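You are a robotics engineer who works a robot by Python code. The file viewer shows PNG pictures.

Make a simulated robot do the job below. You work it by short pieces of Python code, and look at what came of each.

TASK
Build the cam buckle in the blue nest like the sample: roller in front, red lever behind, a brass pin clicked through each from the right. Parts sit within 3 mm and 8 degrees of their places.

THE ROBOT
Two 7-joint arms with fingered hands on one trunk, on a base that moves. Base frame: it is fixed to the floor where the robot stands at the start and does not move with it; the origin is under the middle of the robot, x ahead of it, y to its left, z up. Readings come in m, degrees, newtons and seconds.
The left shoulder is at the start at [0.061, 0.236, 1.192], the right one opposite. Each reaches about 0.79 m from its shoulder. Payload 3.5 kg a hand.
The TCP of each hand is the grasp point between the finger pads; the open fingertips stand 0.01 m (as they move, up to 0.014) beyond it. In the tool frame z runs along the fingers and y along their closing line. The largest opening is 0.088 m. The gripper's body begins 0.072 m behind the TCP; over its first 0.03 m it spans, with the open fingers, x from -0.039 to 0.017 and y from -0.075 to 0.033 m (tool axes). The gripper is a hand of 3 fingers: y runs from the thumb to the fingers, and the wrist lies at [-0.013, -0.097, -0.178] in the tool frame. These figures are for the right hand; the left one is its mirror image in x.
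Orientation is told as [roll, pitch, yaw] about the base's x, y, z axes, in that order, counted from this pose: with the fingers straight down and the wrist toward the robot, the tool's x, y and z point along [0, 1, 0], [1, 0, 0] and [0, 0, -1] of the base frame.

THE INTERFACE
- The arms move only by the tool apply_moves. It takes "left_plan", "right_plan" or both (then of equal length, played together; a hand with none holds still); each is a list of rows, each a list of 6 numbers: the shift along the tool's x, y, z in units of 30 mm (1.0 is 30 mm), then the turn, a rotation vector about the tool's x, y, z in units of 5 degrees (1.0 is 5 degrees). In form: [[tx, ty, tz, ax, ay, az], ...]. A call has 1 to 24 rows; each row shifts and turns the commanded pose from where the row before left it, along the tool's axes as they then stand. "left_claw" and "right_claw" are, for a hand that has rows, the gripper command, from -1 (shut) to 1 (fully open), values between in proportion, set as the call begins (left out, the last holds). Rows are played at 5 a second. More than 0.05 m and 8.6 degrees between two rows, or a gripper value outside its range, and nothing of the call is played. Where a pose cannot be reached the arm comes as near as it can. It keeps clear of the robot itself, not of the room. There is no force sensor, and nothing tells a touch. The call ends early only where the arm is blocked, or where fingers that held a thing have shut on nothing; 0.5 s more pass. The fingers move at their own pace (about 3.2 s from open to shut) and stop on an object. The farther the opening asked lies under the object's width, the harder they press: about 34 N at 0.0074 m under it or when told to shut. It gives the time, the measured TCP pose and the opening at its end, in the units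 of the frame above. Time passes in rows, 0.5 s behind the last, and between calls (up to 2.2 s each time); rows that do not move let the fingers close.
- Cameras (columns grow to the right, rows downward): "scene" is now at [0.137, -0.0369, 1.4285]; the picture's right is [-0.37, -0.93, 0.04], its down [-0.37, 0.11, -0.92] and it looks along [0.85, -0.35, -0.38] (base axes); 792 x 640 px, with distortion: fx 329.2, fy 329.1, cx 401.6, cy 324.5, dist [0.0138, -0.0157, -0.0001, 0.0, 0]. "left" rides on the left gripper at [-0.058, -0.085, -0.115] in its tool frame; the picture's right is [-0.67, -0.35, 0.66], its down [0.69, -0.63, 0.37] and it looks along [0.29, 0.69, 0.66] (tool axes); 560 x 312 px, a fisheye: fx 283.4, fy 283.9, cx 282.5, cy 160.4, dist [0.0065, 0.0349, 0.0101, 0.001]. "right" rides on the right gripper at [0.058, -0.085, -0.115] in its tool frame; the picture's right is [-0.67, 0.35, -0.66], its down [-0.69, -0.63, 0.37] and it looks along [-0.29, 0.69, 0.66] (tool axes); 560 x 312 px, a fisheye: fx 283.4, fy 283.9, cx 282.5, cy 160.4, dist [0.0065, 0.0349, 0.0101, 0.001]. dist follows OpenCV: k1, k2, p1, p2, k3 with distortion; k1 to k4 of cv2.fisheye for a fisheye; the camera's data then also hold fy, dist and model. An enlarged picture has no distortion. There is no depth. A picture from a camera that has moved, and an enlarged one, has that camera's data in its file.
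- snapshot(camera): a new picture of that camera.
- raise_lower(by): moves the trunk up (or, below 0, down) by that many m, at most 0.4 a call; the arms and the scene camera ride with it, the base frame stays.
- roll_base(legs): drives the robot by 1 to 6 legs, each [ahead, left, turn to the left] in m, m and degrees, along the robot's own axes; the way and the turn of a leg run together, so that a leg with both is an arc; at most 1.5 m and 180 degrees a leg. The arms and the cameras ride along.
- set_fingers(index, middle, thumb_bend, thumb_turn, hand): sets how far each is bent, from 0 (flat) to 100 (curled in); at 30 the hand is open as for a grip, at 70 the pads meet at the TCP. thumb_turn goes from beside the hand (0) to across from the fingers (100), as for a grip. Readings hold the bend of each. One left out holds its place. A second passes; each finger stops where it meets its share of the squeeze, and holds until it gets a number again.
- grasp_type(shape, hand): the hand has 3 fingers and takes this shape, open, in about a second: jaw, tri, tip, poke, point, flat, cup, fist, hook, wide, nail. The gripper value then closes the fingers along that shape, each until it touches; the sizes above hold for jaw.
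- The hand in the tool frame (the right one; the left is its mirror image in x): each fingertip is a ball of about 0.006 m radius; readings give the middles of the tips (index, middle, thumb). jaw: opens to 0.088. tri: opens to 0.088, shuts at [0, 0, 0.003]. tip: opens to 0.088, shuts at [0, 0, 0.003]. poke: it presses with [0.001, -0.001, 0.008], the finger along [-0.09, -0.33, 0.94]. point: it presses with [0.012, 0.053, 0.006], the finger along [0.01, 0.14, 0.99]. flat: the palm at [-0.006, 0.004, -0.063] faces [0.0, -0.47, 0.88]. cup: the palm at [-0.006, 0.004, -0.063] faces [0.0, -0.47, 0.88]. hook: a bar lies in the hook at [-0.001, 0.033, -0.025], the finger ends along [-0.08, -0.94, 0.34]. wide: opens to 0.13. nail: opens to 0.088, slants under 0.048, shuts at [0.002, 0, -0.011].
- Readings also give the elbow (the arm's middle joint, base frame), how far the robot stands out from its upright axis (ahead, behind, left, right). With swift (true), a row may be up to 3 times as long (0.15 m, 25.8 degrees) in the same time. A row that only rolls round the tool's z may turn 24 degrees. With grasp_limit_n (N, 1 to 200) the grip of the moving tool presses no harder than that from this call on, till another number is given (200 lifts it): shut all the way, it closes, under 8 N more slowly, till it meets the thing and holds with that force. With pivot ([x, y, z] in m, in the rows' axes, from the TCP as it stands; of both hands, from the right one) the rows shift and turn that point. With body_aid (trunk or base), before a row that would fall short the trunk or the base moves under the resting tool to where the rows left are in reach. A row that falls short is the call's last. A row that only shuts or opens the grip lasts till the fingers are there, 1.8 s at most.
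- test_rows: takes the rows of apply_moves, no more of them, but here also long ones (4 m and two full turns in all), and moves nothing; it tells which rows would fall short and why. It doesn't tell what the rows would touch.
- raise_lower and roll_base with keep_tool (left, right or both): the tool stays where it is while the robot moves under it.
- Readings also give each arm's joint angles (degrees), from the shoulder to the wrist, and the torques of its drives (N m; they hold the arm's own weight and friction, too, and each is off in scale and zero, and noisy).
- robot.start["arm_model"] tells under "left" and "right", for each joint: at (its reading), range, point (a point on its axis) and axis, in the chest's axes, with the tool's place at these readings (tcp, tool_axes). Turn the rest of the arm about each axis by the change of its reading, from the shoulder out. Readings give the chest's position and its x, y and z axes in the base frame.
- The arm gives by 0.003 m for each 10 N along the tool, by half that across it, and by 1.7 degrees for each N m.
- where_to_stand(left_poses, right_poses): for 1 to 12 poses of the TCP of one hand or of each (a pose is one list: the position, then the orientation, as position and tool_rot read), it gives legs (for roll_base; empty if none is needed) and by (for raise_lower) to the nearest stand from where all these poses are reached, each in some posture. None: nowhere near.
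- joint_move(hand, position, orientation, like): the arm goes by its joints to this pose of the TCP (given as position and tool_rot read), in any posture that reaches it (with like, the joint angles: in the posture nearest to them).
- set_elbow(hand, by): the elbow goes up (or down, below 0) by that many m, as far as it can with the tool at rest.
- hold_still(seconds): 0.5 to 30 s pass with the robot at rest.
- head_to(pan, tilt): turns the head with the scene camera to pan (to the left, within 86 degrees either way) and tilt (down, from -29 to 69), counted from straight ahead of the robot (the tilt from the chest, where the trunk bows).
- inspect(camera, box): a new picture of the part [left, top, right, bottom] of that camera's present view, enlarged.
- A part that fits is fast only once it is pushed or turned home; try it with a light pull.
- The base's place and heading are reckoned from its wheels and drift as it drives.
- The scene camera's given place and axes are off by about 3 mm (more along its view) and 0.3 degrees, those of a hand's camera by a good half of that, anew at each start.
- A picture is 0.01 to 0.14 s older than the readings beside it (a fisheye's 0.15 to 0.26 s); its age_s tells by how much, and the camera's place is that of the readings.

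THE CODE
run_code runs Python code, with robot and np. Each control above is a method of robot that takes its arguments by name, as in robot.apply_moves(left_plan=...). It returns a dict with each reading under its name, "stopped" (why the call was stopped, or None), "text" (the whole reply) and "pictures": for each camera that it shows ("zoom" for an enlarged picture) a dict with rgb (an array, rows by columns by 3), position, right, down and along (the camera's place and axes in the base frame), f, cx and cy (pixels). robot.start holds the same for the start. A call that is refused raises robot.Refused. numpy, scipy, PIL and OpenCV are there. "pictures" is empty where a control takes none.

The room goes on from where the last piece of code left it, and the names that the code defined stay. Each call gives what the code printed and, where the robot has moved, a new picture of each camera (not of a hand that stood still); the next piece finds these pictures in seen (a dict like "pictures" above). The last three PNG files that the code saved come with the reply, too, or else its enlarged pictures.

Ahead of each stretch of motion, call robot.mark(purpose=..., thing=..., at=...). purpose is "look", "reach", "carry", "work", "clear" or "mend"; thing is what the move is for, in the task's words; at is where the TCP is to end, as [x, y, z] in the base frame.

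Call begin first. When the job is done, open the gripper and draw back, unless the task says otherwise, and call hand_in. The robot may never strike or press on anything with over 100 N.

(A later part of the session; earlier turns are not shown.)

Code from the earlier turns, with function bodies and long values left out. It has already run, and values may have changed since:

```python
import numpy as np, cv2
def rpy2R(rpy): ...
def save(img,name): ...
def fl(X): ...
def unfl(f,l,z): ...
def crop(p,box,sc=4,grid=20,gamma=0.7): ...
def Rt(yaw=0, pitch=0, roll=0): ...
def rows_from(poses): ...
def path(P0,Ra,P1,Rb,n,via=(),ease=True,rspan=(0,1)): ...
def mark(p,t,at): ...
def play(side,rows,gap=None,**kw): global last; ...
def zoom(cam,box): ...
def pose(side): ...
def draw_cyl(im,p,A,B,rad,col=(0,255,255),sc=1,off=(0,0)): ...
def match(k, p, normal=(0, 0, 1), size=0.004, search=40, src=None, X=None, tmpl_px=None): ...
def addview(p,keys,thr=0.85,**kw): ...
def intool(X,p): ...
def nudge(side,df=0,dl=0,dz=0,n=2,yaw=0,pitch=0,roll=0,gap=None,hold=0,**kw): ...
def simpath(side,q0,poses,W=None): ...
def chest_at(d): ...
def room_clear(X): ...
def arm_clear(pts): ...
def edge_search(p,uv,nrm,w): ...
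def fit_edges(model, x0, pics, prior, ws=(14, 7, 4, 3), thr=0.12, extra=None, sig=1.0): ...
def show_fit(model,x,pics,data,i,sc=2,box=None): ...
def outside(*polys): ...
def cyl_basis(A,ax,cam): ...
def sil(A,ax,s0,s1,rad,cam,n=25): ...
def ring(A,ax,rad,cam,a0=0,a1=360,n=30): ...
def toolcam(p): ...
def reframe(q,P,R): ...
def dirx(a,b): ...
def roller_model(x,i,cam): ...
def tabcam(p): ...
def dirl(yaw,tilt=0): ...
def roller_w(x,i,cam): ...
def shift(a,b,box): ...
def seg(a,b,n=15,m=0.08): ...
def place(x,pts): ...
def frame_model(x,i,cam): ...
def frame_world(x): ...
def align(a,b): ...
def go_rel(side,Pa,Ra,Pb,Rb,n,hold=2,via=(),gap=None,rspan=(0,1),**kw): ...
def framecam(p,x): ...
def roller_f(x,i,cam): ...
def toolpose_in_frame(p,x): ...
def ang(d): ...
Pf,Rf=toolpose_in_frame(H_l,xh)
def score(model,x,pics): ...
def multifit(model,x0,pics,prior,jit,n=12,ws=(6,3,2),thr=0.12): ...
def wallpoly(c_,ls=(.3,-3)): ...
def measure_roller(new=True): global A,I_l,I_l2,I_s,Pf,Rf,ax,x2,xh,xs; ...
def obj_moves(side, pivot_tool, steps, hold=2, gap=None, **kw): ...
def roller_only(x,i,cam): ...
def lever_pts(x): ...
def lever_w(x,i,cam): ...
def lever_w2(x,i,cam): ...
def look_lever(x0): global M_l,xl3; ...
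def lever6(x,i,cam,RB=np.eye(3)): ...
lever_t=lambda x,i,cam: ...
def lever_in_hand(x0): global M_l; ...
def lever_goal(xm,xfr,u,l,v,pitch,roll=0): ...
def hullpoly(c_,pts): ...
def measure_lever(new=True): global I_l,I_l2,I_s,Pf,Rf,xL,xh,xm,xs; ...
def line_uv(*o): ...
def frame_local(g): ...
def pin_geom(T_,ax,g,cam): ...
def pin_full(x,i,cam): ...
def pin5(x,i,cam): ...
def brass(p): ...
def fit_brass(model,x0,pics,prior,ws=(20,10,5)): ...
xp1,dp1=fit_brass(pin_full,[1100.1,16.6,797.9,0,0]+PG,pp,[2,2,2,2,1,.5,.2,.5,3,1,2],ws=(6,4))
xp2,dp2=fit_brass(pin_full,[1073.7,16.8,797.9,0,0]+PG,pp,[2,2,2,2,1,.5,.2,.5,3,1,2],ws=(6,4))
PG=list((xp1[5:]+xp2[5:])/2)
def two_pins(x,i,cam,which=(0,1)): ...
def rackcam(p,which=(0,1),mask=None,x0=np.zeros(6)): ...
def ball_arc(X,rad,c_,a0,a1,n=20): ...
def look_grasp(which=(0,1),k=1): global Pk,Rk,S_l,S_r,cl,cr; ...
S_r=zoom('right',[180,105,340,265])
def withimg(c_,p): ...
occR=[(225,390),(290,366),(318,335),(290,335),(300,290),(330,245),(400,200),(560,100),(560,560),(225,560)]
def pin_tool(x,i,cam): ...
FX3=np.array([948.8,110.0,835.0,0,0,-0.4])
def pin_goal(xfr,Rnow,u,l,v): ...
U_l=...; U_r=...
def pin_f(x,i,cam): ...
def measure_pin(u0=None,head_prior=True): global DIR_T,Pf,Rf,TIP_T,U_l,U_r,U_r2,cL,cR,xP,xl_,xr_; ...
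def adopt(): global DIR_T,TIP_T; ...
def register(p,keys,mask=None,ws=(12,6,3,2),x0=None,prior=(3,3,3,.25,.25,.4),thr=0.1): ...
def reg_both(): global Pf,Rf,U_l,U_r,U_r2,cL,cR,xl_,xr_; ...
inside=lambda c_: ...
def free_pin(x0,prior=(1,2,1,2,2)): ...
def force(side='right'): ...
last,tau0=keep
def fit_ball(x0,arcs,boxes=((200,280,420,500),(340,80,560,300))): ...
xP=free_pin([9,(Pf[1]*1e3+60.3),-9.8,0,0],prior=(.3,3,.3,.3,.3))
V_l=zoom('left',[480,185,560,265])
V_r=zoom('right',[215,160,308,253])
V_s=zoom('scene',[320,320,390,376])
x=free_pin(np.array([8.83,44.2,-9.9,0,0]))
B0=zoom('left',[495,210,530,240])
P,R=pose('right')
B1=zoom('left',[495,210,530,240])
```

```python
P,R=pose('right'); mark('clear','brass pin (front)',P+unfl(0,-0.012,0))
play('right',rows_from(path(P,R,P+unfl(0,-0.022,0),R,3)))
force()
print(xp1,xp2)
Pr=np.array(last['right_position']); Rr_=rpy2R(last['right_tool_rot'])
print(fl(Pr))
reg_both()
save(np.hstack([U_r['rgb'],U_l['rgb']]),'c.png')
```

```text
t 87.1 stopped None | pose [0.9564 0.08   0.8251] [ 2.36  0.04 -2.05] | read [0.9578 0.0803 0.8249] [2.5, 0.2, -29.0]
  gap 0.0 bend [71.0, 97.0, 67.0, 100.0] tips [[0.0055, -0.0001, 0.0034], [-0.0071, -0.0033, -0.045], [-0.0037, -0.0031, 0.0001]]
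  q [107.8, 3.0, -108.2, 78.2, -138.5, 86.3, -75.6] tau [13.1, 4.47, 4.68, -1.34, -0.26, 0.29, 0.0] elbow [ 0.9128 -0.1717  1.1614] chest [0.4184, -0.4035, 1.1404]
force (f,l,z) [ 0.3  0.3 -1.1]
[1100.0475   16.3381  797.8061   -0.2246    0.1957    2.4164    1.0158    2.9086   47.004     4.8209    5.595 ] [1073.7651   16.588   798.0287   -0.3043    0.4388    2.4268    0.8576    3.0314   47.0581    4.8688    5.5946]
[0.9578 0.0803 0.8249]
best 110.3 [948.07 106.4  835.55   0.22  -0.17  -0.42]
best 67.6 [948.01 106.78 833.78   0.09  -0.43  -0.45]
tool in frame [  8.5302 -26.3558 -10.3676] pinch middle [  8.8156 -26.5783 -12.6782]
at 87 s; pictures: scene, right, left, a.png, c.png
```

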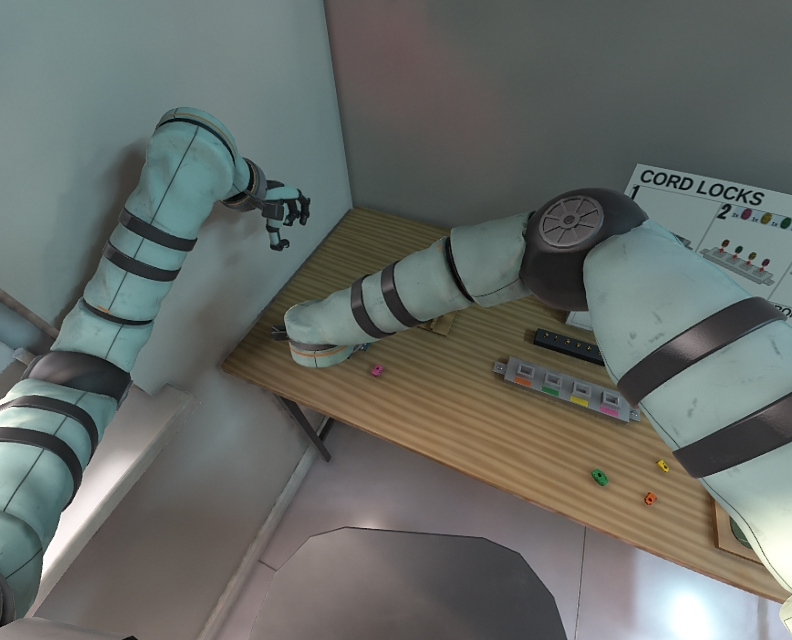

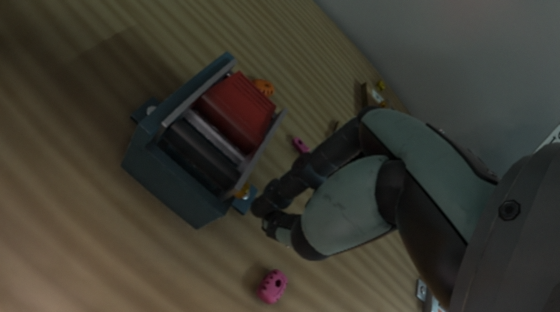

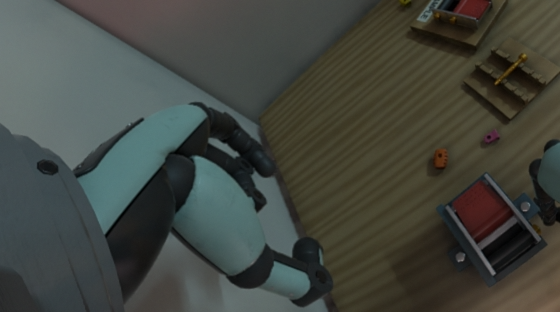

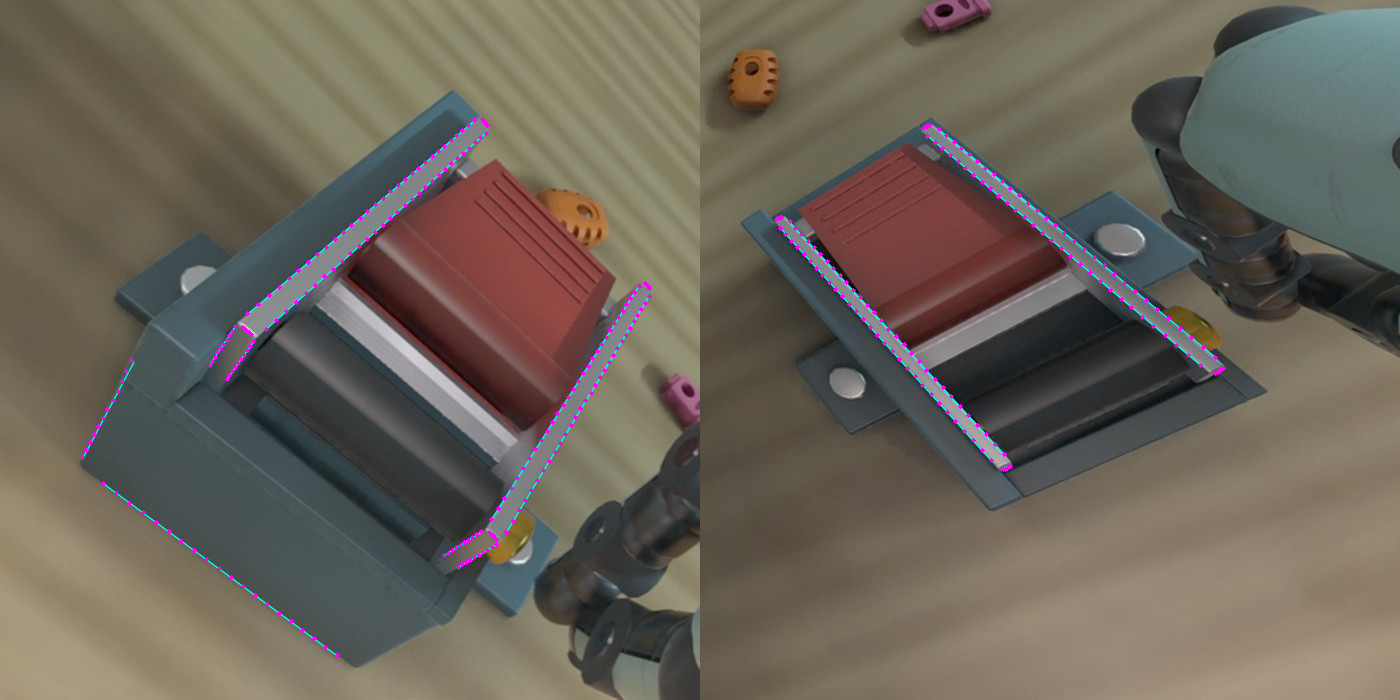

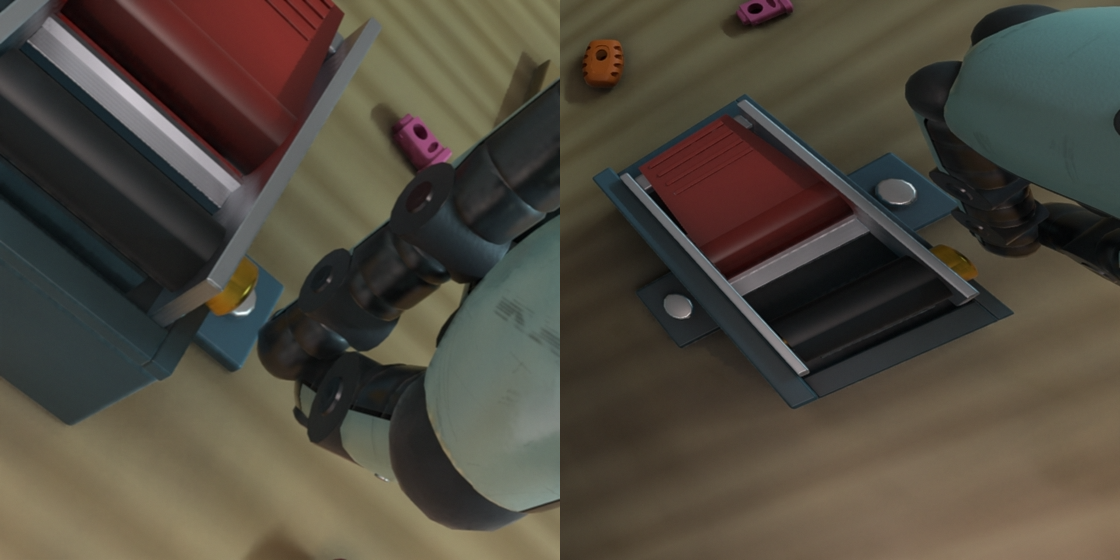

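```python
x=free_pin(np.array([8.83,44.0,-9.8,0,0]),prior=(.1,2,.1,.02,.02)); print(x)
P,R=pose('right')
Pg=unfl(1.1005,-0.034,0.824); Rg=Rt(-0.1)
via=[P+unfl(0.01,-0.04,0.02),Pg+unfl(0,0,0.025)]
rows=rows_from(path(P,R,Pg,Rg,12,via))
print(robot.test_rows(right_plan=rows)['text'])
```

```text
fit [ 8.88 43.89 -9.79  0.   -0.  ] sd [0.08 0.08 0.09 0.02 0.02] n 36 med 0.65
head end [ 8.8852 -8.71   -9.7858]
[ 8.8836 43.89   -9.7862  0.0017 -0.0004]
every row is in reach
right fingertips at the last pose, as now bent (base frame): [[0.97, -0.525, 0.821], [0.962, -0.535, 0.869], [0.963, -0.532, 0.824]]
at 87 s; pictures: scene, b.png
```

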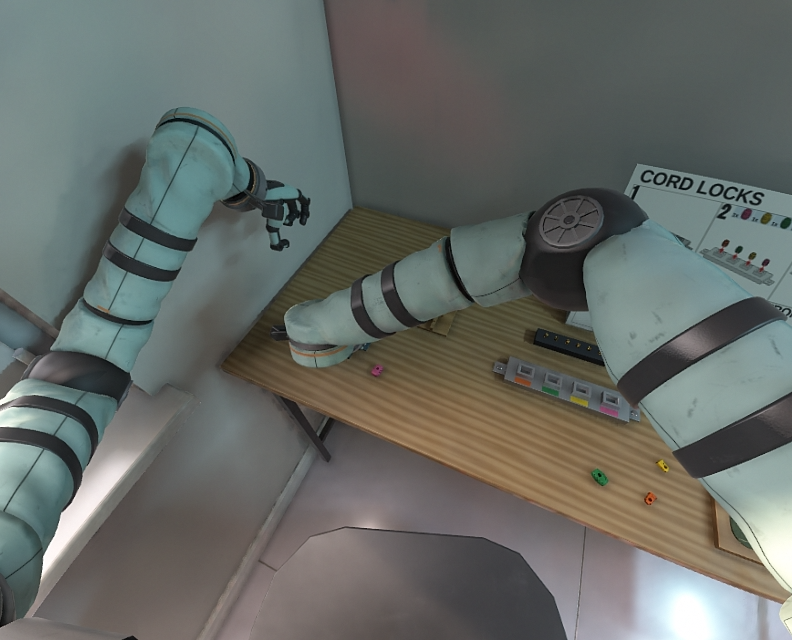

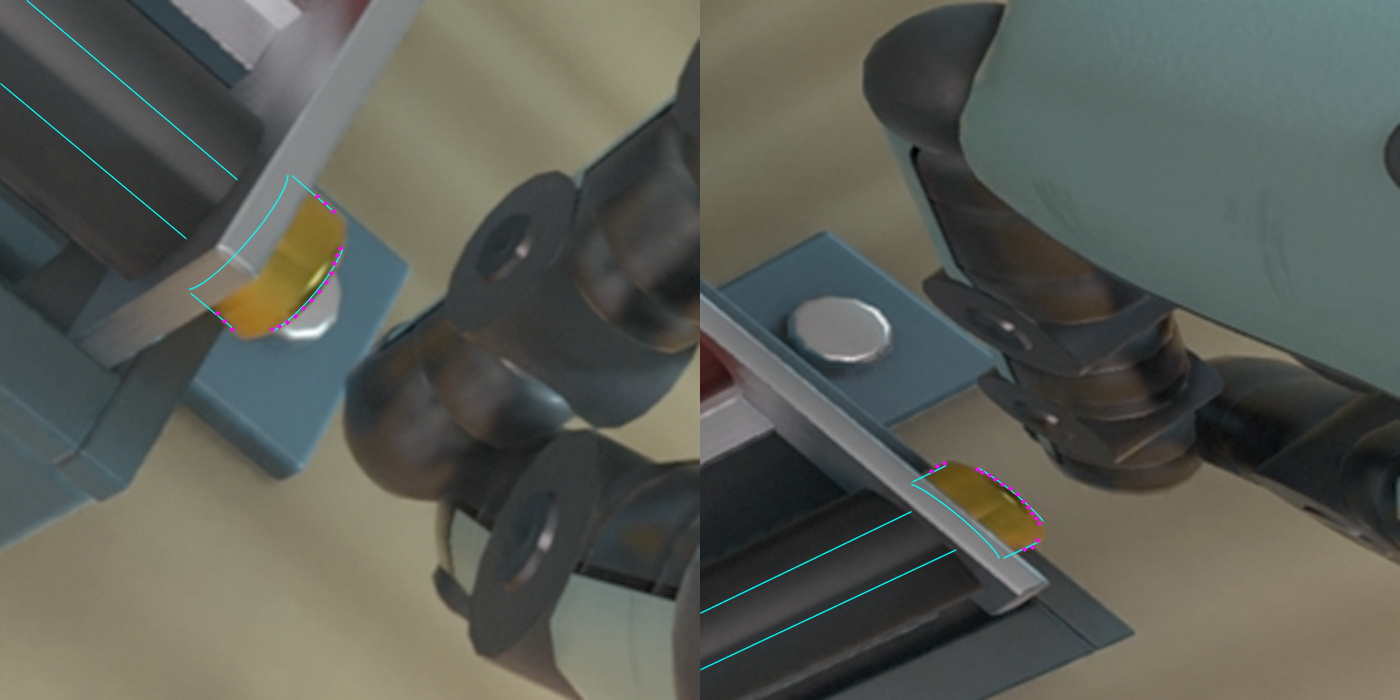

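```python
mark('reach','brass pin (rear)',unfl(1.1009,-0.0325,0.801))
play('right',rows+[[0.]*6]*2,gap=0.016)
look_grasp(which=(0,),k=0)
print(rackcam.x)
```

```text
t 89.9 stopped None | pose [ 1.1023 -0.0326  0.8225] [0.25 0.19 0.13] | read [ 1.1021 -0.0334  0.822 ] [0.3, 0.0, -26.8]
  gap 0.0172 bend [62.0, 93.0, 63.0, 100.0] tips [[0.0, 0.0138, 0.0027], [-0.0065, -0.0028, -0.0402], [0.0, -0.0144, 0.0031]]
  q [103.6, 25.7, -113.7, 82.8, -138.9, 70.3, -84.3] tau [15.89, 4.19, 4.47, -1.16, -0.32, 0.19, 0.02] elbow [ 0.9693 -0.2769  1.1746] chest [0.4188, -0.4039, 1.1404]
fit [-1.61  0.91  5.31 -0.02 -0.    0.1 ] sd [0.23 0.09 0.39 0.12 0.12 0.12] n 92 med 0.57
index-head [17.7425 -0.2488 16.9787] thumb-head [-10.4453  -1.3668  17.4978]
[-1.6076  0.9113  5.3071 -0.0248 -0.0005  0.0999]
at 90 s; pictures: scene, right, a.png
```

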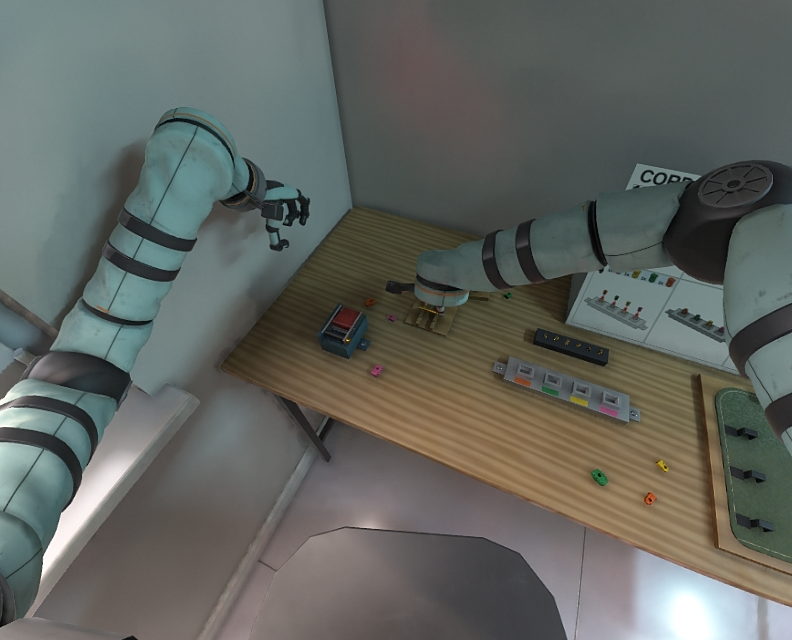

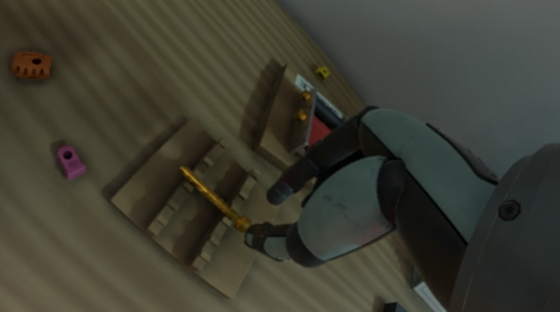

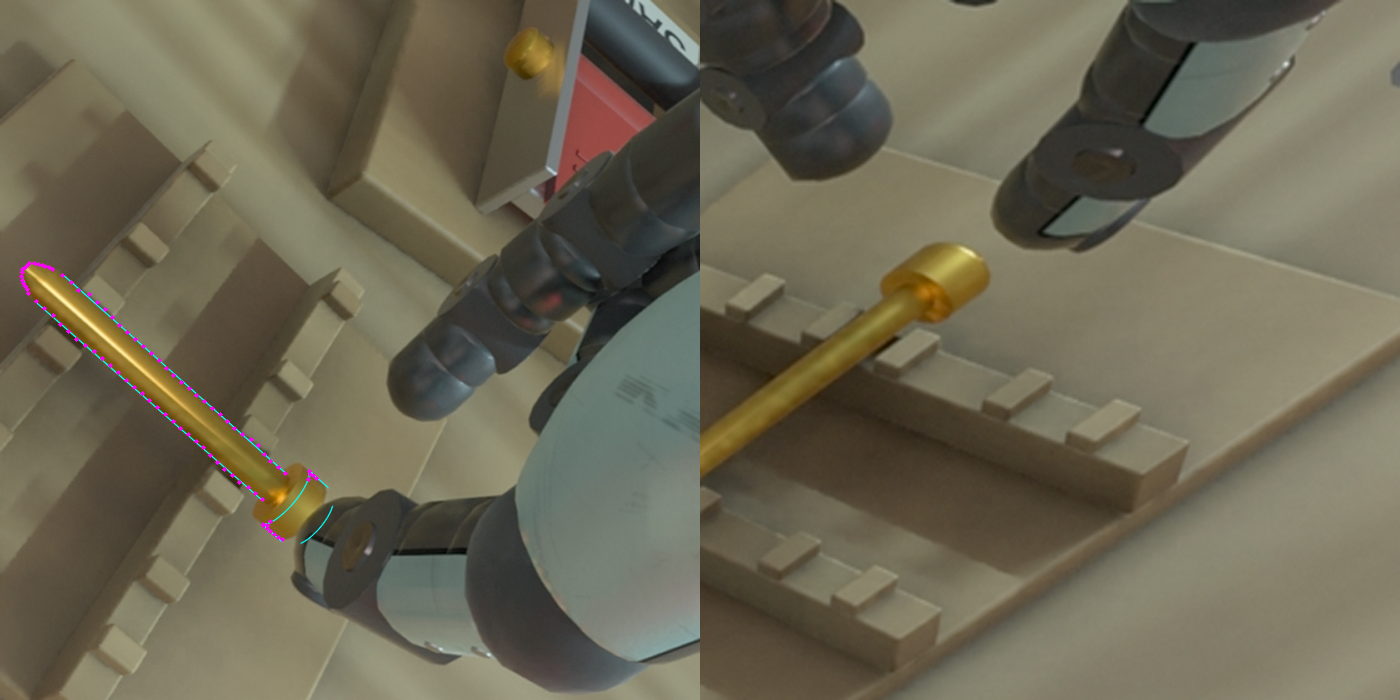

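```python
occ=[(232,420),(262,398),(330,385),(305,300),(330,245),(400,200),(560,100),(560,560),(232,560)]
for x0 in ([1,0.5,1.5],[3,0,-1],[4,-1,-3]):
    c_=rackcam(S_r,(0,),outside(occ),x0=np.r_[x0,0,0,0])
i1=rackcam.im
sc=zoom('scene',[310,295,380,365])
save(np.hstack([i1,cv2.resize(sc['rgb'],(700,700))]),'a.png')
print(PG)
```

```text
fit [-2.93  0.99  7.5  -0.02 -0.    0.08] sd [0.21 0.1  0.35 0.12 0.12 0.14] n 96 med 0.76
fit [-1.49  0.91  5.09 -0.02 -0.    0.07] sd [0.19 0.09 0.33 0.12 0.12 0.11] n 99 med 0.54
fit [-1.49  0.91  5.09 -0.02 -0.    0.07] sd [0.19 0.09 0.33 0.12 0.12 0.11] n 99 med 0.54
[np.float64(2.421620619612489), np.float64(0.9366830502907345), np.float64(2.969963836940135), np.float64(47.03107015908847), np.float64(4.844870413688582), np.float64(5.594812585849452)]
at 90 s; pictures: a.png
```

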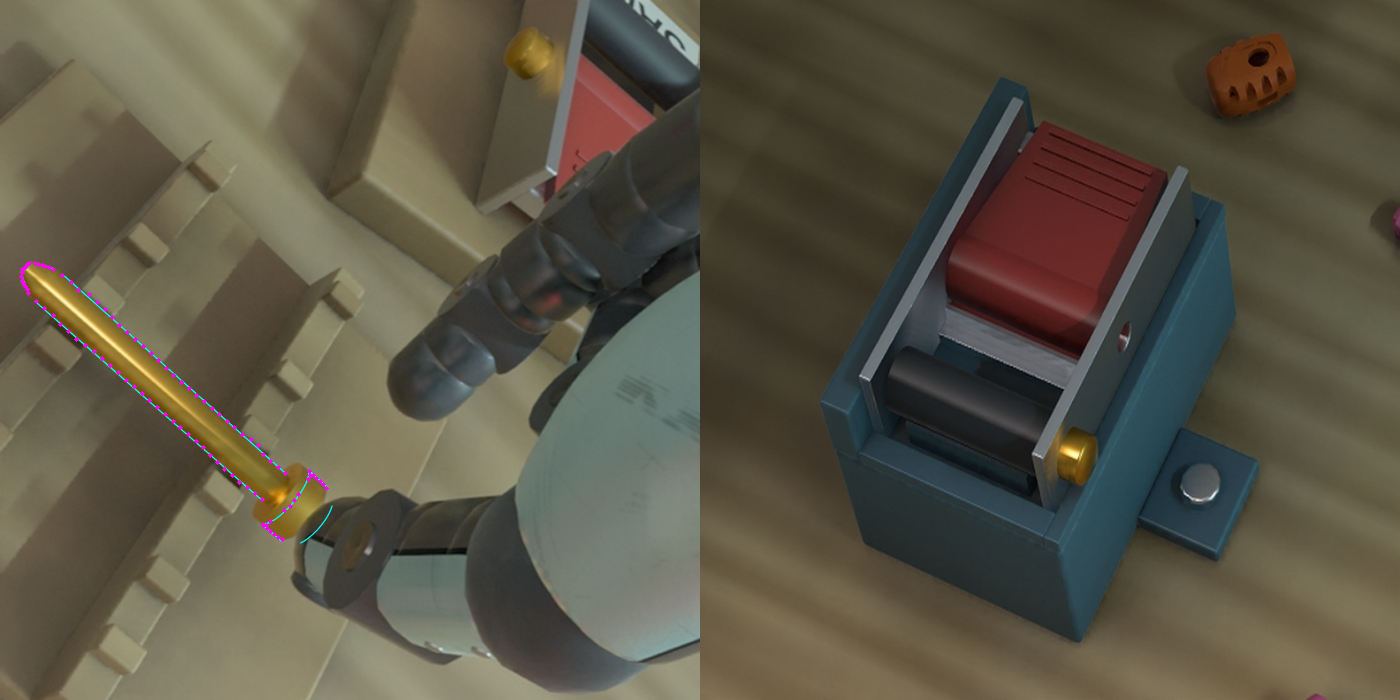

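```python
P,R=pose('right')
go_rel('right',P,R,unfl(1.1010,-0.0322,0.8013),Rt(-0.1),4)
def pin_geom2(T_,ax,g,cam):
    rs,rt,lc,ls,rh,lh=np.array(g)*1e-3
    out=pin_geom(T_,ax,g,cam); Hn=T_-ax*ls
    return out[:-2]+[ring(Hn,ax,rh-0.0002,cam,95,135,8),ring(Hn,ax,rh-0.0002,cam,225,265,8)]+out[-1:]
look_grasp(which=(0,),k=0)
print(rackcam.x)
```

```text
move by [ -1.3164   0.439  -21.1787] turn [-0.2453 -0.1913 -0.2318]
t 91.6 stopped None | pose [ 1.0997 -0.0304  0.8009] [-0.05 -0.12 -0.15] | read [ 1.1001 -0.0309  0.801 ] [-0.1, -0.1, -27.2]
  gap 0.013 bend [61.0, 93.0, 64.0, 100.0] tips [[0.0001, 0.0157, 0.0042], [-0.0065, -0.0028, -0.0402], [0.0, -0.0144, 0.0031]]
  q [101.4, 23.3, -114.6, 80.2, -140.4, 69.9, -82.8] tau [15.57, 4.03, 4.31, -1.22, -0.26, 0.18, 0.04] elbow [ 0.9679 -0.2691  1.1614] chest [0.4188, -0.4038, 1.1404]
fit [ 0.01  1.64  0.89 -0.03 -0.    0.18] sd [0.79 0.11 1.08 0.13 0.12 0.16] n 77 med 0.43
index-head [13.4574  1.1869 -0.0743] thumb-head [-14.7393   0.2473   0.2983]
[ 0.0097  1.6375  0.8877 -0.0309 -0.0006  0.1764]
at 92 s; pictures: scene, right, a.png
```

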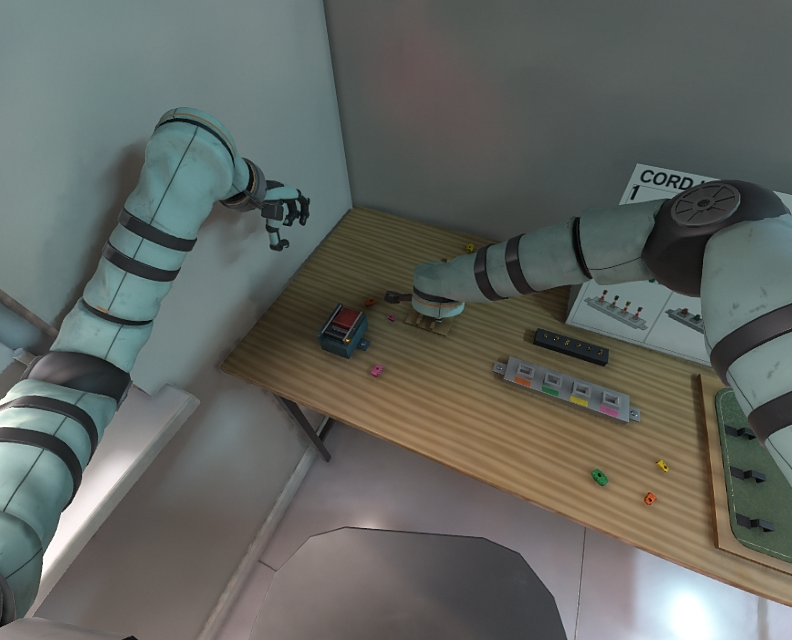

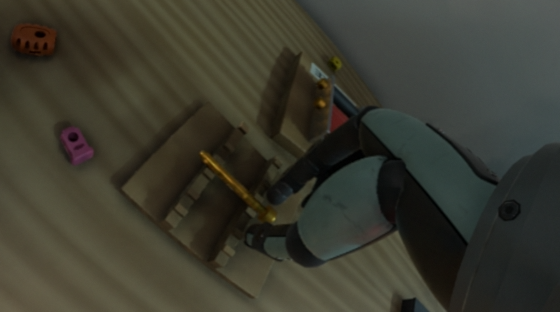

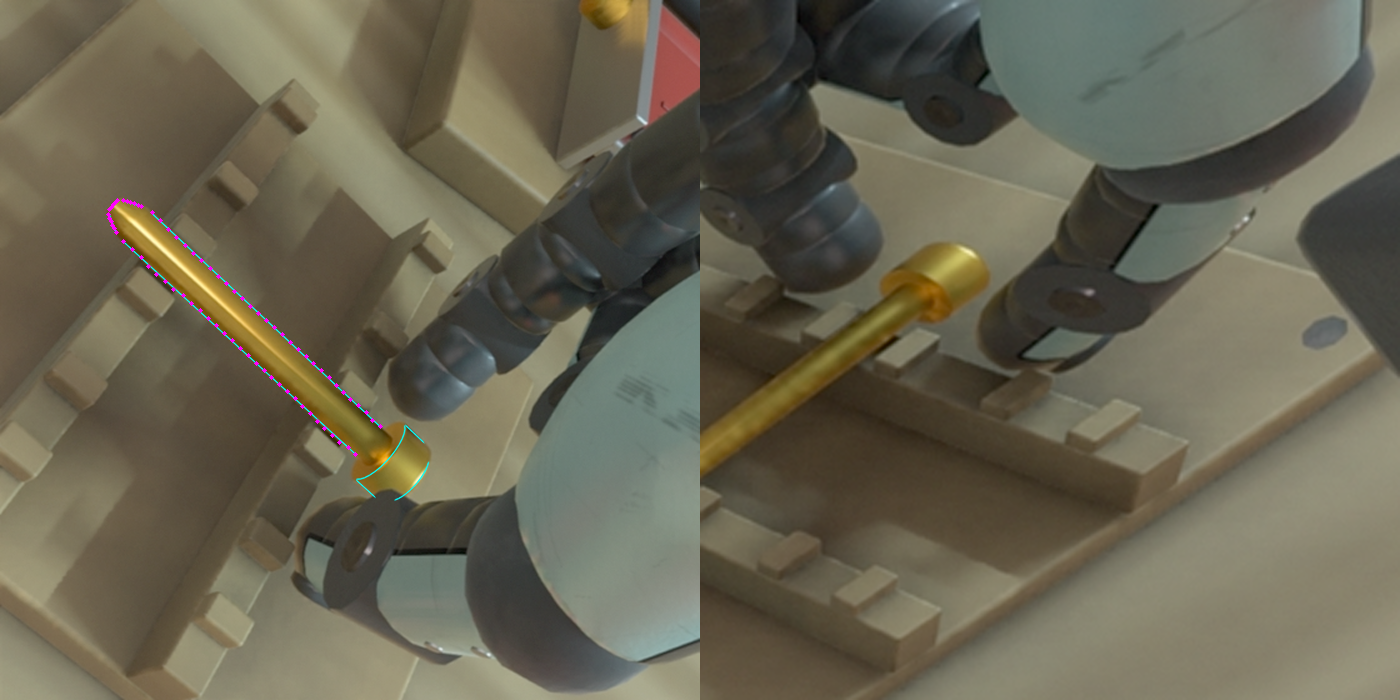

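```python
nudge('right',df=0.5,dl=-0.9,dz=0,n=1,gap=0,hold=4,grasp_limit_n=7)
S_r=zoom('right',[180,105,340,265]); S_l=zoom('left',[450,20,560,130])
save(np.hstack([crop(S_r,(0,0,560,560),1.25,0),crop(S_l,(220,140,500,420),2.5,0)]),'a.png')
```

```text
t 92.7 stopped None | pose [ 1.1017 -0.0334  0.8026] [-0.09 -0.17 -0.21] | read [ 1.1012 -0.0327  0.8014] [-0.1, -0.1, -27.2]
  gap 0.0029 bend [68.0, 96.0, 67.0, 100.0] tips [[0.0009, 0.0073, 0.0036], [-0.0065, -0.003, -0.0439], [0.0002, -0.0104, 0.0034]]
  q [101.3, 23.5, -114.7, 80.3, -140.4, 69.8, -82.8] tau [15.4, 3.9, 4.32, -1.2, -0.27, 0.23, 0.02] elbow [ 0.9687 -0.2719  1.1618] chest [0.4187, -0.4038, 1.1404]
at 93 s; pictures: scene, right, a.png
```

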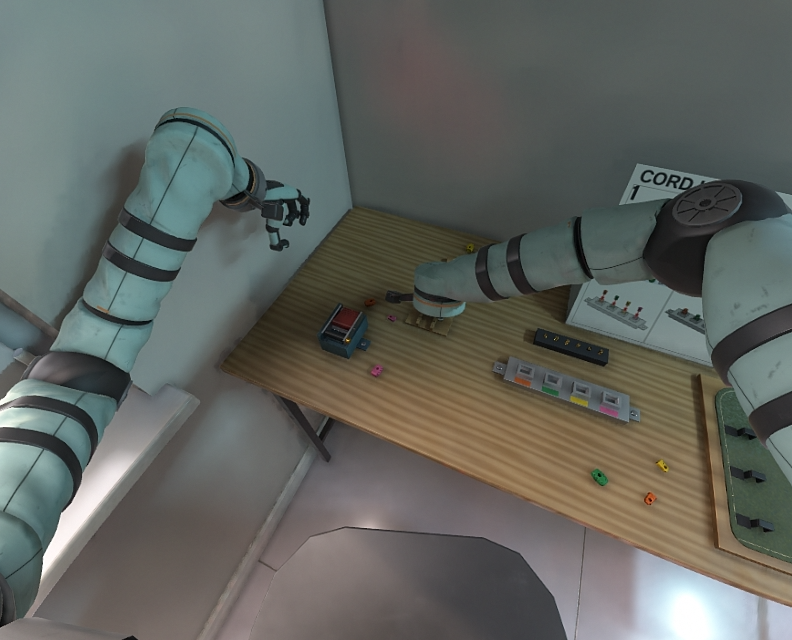

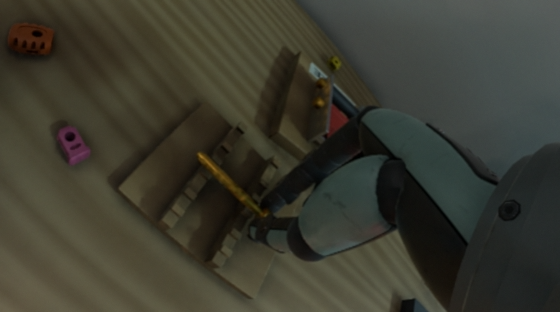

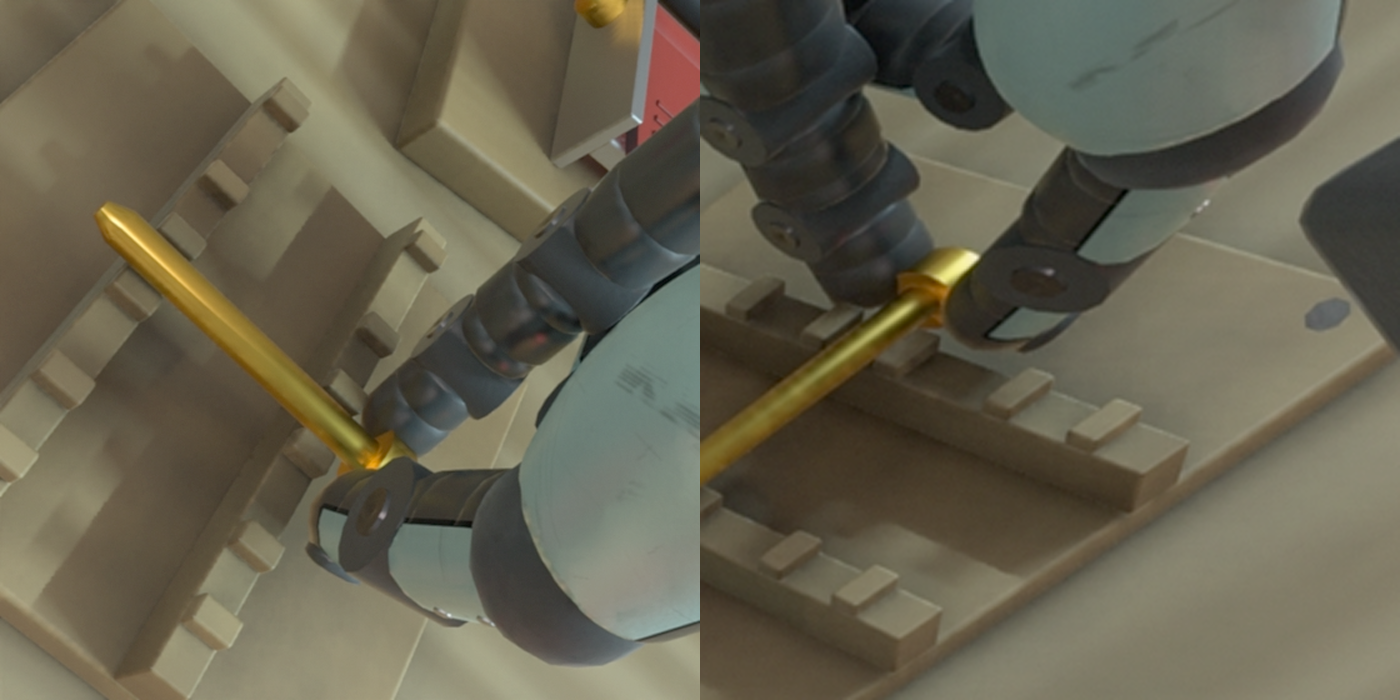

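```python
P,R=pose('right')
Pg,Rg=pin_goal(FX3,R,37.2,-14,-9.75); print(FX3,fl(Pg))
mark('carry','brass pin (rear)',Pg)
nudge('right',dz=22,n=4,hold=2)
S_r=zoom('right',[180,105,340,265]); S_l=zoom('left',[450,20,560,130])
pp=[(toolcam(S_r),outside(occR))]
xt,d=fit_brass(pin_tool,np.array([0,-1,2.5,0,0]),pp,[1.5,1,1,4,4],ws=(24,12,5))
save(np.hstack([show_fit(pin_tool,xt,pp,d,0,1.25),crop(S_l,(180,100,500,420),700/320,0)]),'a.png')
print(dirx(xt[3],xt[4]), xt[:3]+dirx(xt[3],xt[4])*49.8)
```

```text
[948.8 110.  835.    0.    0.   -0.4] [0.9847 0.0456 0.8275]
t 94.0 stopped None | pose [ 1.1012 -0.0339  0.8235] [-0.09 -0.2  -0.27] | read [ 1.1014 -0.0332  0.8234] [-0.1, -0.1, -27.2]
  gap 0.0028 bend [68.0, 100.0, 67.0, 100.0] tips [[0.0009, 0.0073, 0.0036], [-0.0069, -0.0032, -0.0476], [0.0002, -0.0104, 0.0034]]
  q [104.0, 25.2, -114.1, 82.6, -138.7, 70.8, -84.1] tau [15.75, 3.94, 4.33, -1.11, -0.29, 0.2, 0.02] elbow [ 0.9718 -0.2729  1.1754] chest [0.4188, -0.4038, 1.1404]
fit [-0.37 -1.79  2.4  -2.66  0.  ] sd [0.18 0.58 0.85 1.49 2.19] n 77 med 0.2
[ 0.9989 -0.0465  0.    ] [49.3723 -4.1079  2.402 ]
at 94 s; pictures: scene, right, a.png
```

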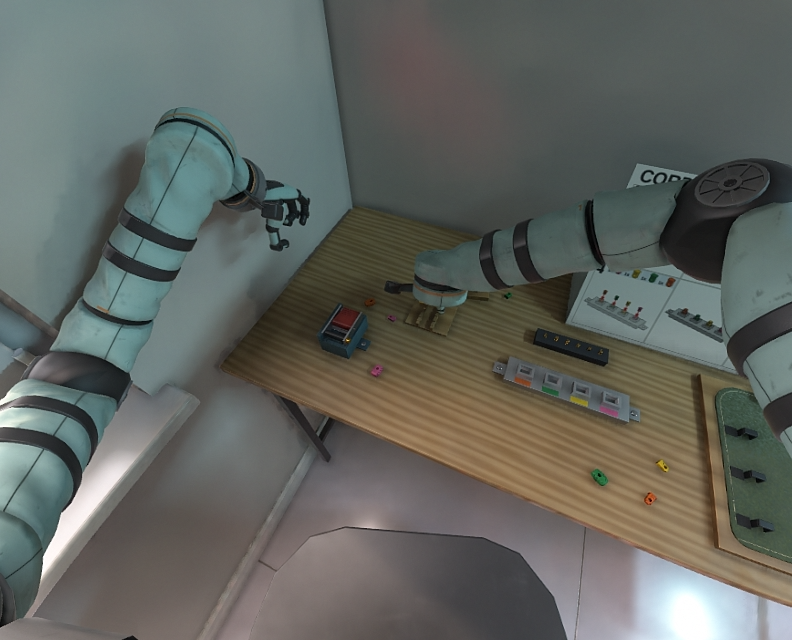

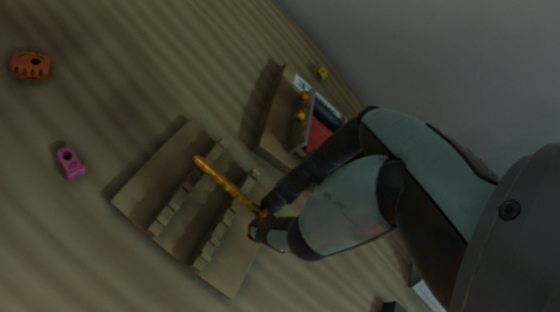

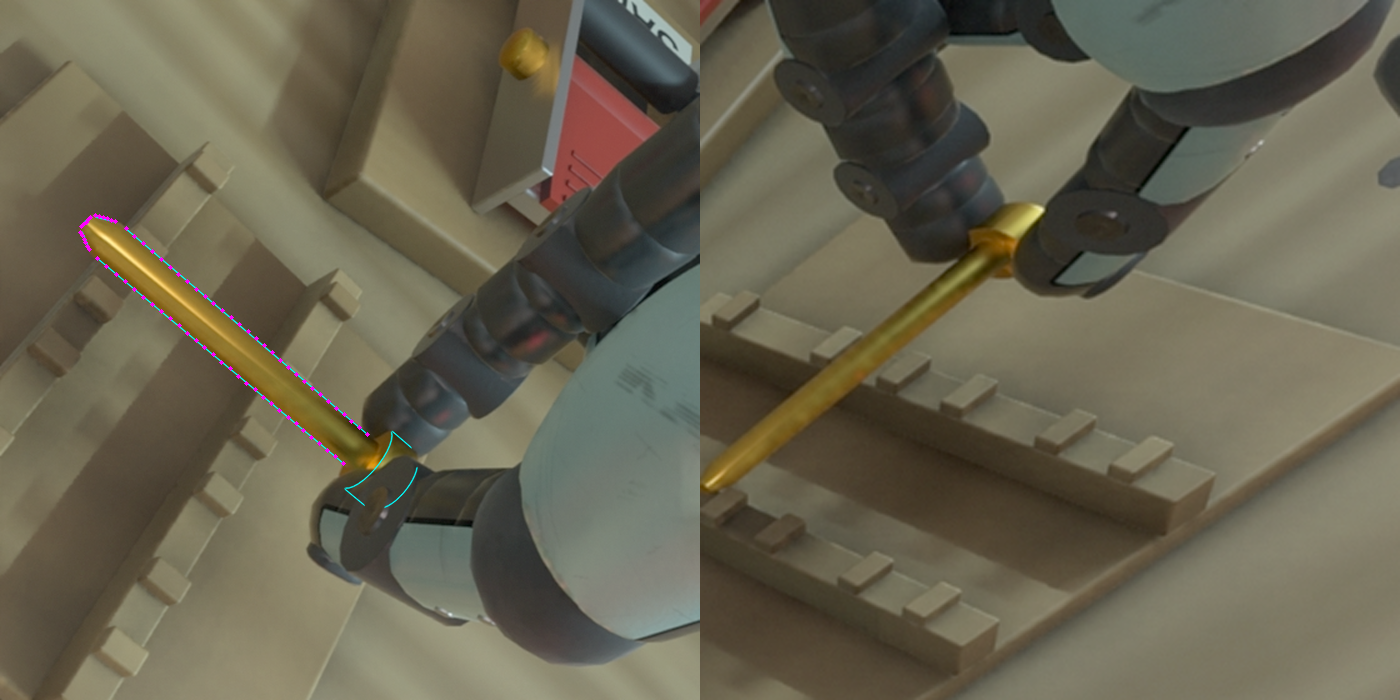

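```python
DIR_T=dirx(xt[3],xt[4]); TIP_T=xt[:3]*1e-3+DIR_T*0.0498
P,R=pose('right')
Pg,Rg=pin_goal(FX3,R,37.2,-14,-9.75)
mark('carry','brass pin (rear)',Pg)
go_rel('right',P,R,Pg,Rg,10,via=[Pg+unfl(0.01,-0.05,0.004)])
xr_=np.array([948.4,109.3,835.0,0.15,0.0,-0.27]); xl_=np.array([948.0,108.0,833.5,0.05,-0.3,-0.4])
measure_pin()
```

```text
move by [-113.8118   80.1068    4.1957] turn [ 0.1013 -0.0007 -2.7977]
t 96.5 stopped None | pose [0.9864 0.0467 0.8272] [-0.01 -0.12 -2.9 ] | read [0.988  0.0474 0.8279] [0.1, -0.1, -30.0]
  gap 0.0001 bend [64.0, 100.0, 69.0, 100.0] tips [[0.0016, 0.0077, 0.005], [-0.0069, -0.0016, -0.0483], [0.0007, -0.0091, 0.0031]]
  q [108.0, 8.3, -110.2, 81.5, -137.5, 85.3, -77.2] tau [14.06, 4.42, 4.36, -1.11, -0.35, 0.22, 0.05] elbow [ 0.9259 -0.1942  1.1713] chest [0.4173, -0.4038, 1.1424]
best 109.1 [947.14 107.83 833.84  -0.01  -0.13  -0.28]
best 76.1 [948.1  108.3  833.2    0.05  -0.28  -0.43]
rigid [ 37.74 -11.4   -9.16   0.05  -0.01]
fit [ 41.21 -10.76 -10.38  -2.87  -0.03] sd [0.09 0.06 0.15 0.17 0.29] n 196 med 0.12
tip in tool [50.173  -0.6678  3.6241] head in tool [ 0.3735 -0.8908  3.6116]
at 97 s; pictures: scene, right, a.png, b.png
```

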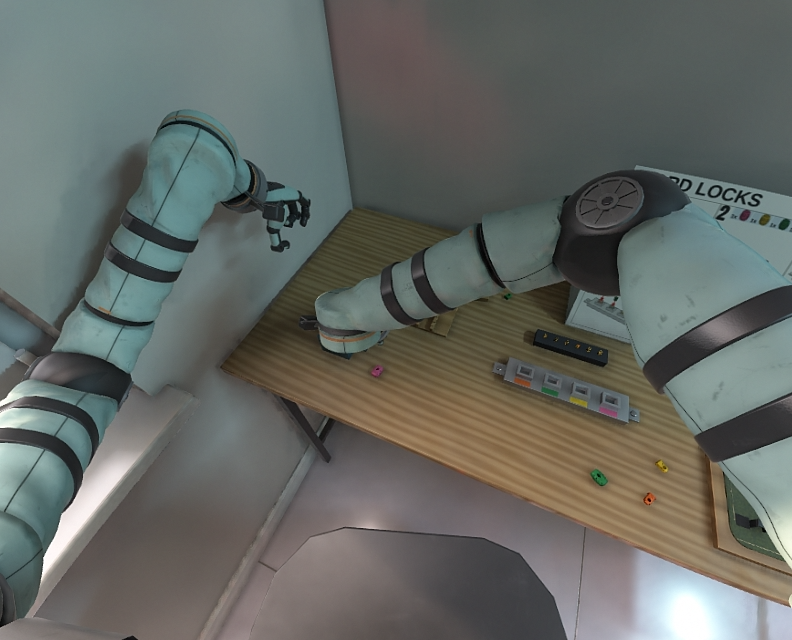

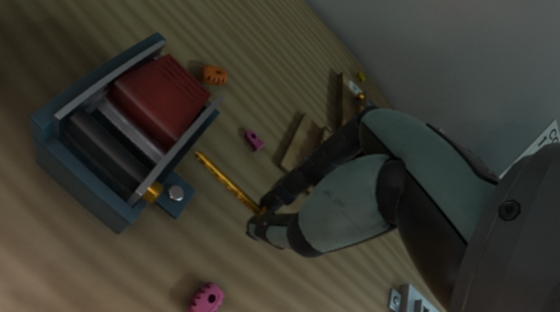

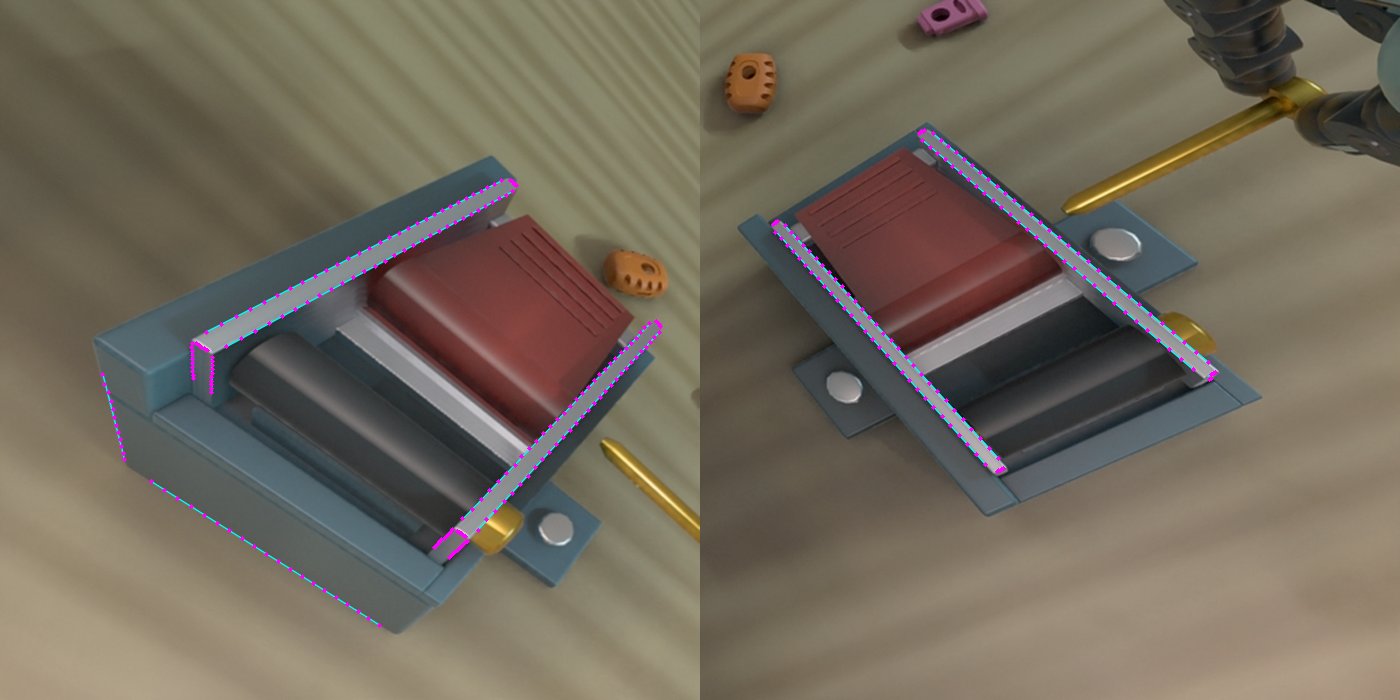

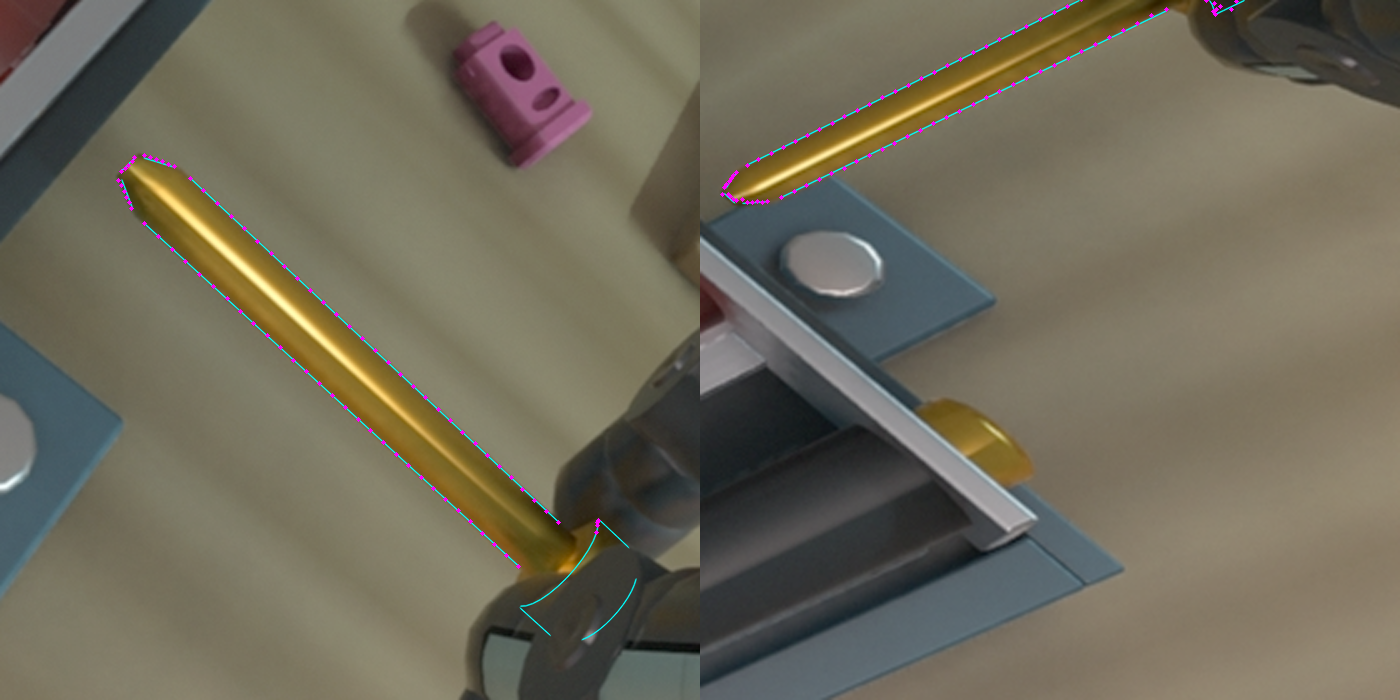

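```python
adopt()
P,R=pose('right'); mark('carry','brass pin (rear)',P+unfl(-0.0015,0.0045,0.0005))
obj_moves('right',TIP_T,[(3,37.2-xP[0],-6.2-xP[1],-9.85-xP[2],-xP[3],0,-xP[4])])
measure_pin()
```

```text
t 97.6 stopped None | pose [0.9862 0.0515 0.8299] [-0.06 -0.5  -0.17] | read [0.9859 0.0513 0.8286] [-0.1, -0.5, -27.1]
  gap 0.0001 bend [64.0, 100.0, 69.0, 100.0] tips [[0.0016, 0.0077, 0.005], [-0.0069, -0.0016, -0.0483], [0.0007, -0.0091, 0.0031]]
  q [108.2, 8.4, -110.4, 82.1, -138.3, 83.9, -78.0] tau [13.68, 5.34, 4.6, -1.1, -0.28, 0.23, 0.04] elbow [ 0.9273 -0.1941  1.1772] chest [0.4173, -0.4036, 1.1424]
best 110.0 [948.45 108.73 836.44  -0.02  -0.13  -0.44]
best 76.0 [948.16 108.51 833.12   0.05  -0.25  -0.4 ]
rigid [ 37.32  -6.78 -10.35   0.01  -0.06]
fit [ 37.25  -6.72 -10.14   0.11   0.11] sd [0.08 0.05 0.13 0.16 0.26] n 196 med 0.11
tip in tool [50.2352 -0.7392  3.4173] head in tool [ 0.4356 -0.8775  3.5481]
at 98 s; pictures: scene, right, a.png, b.png
```

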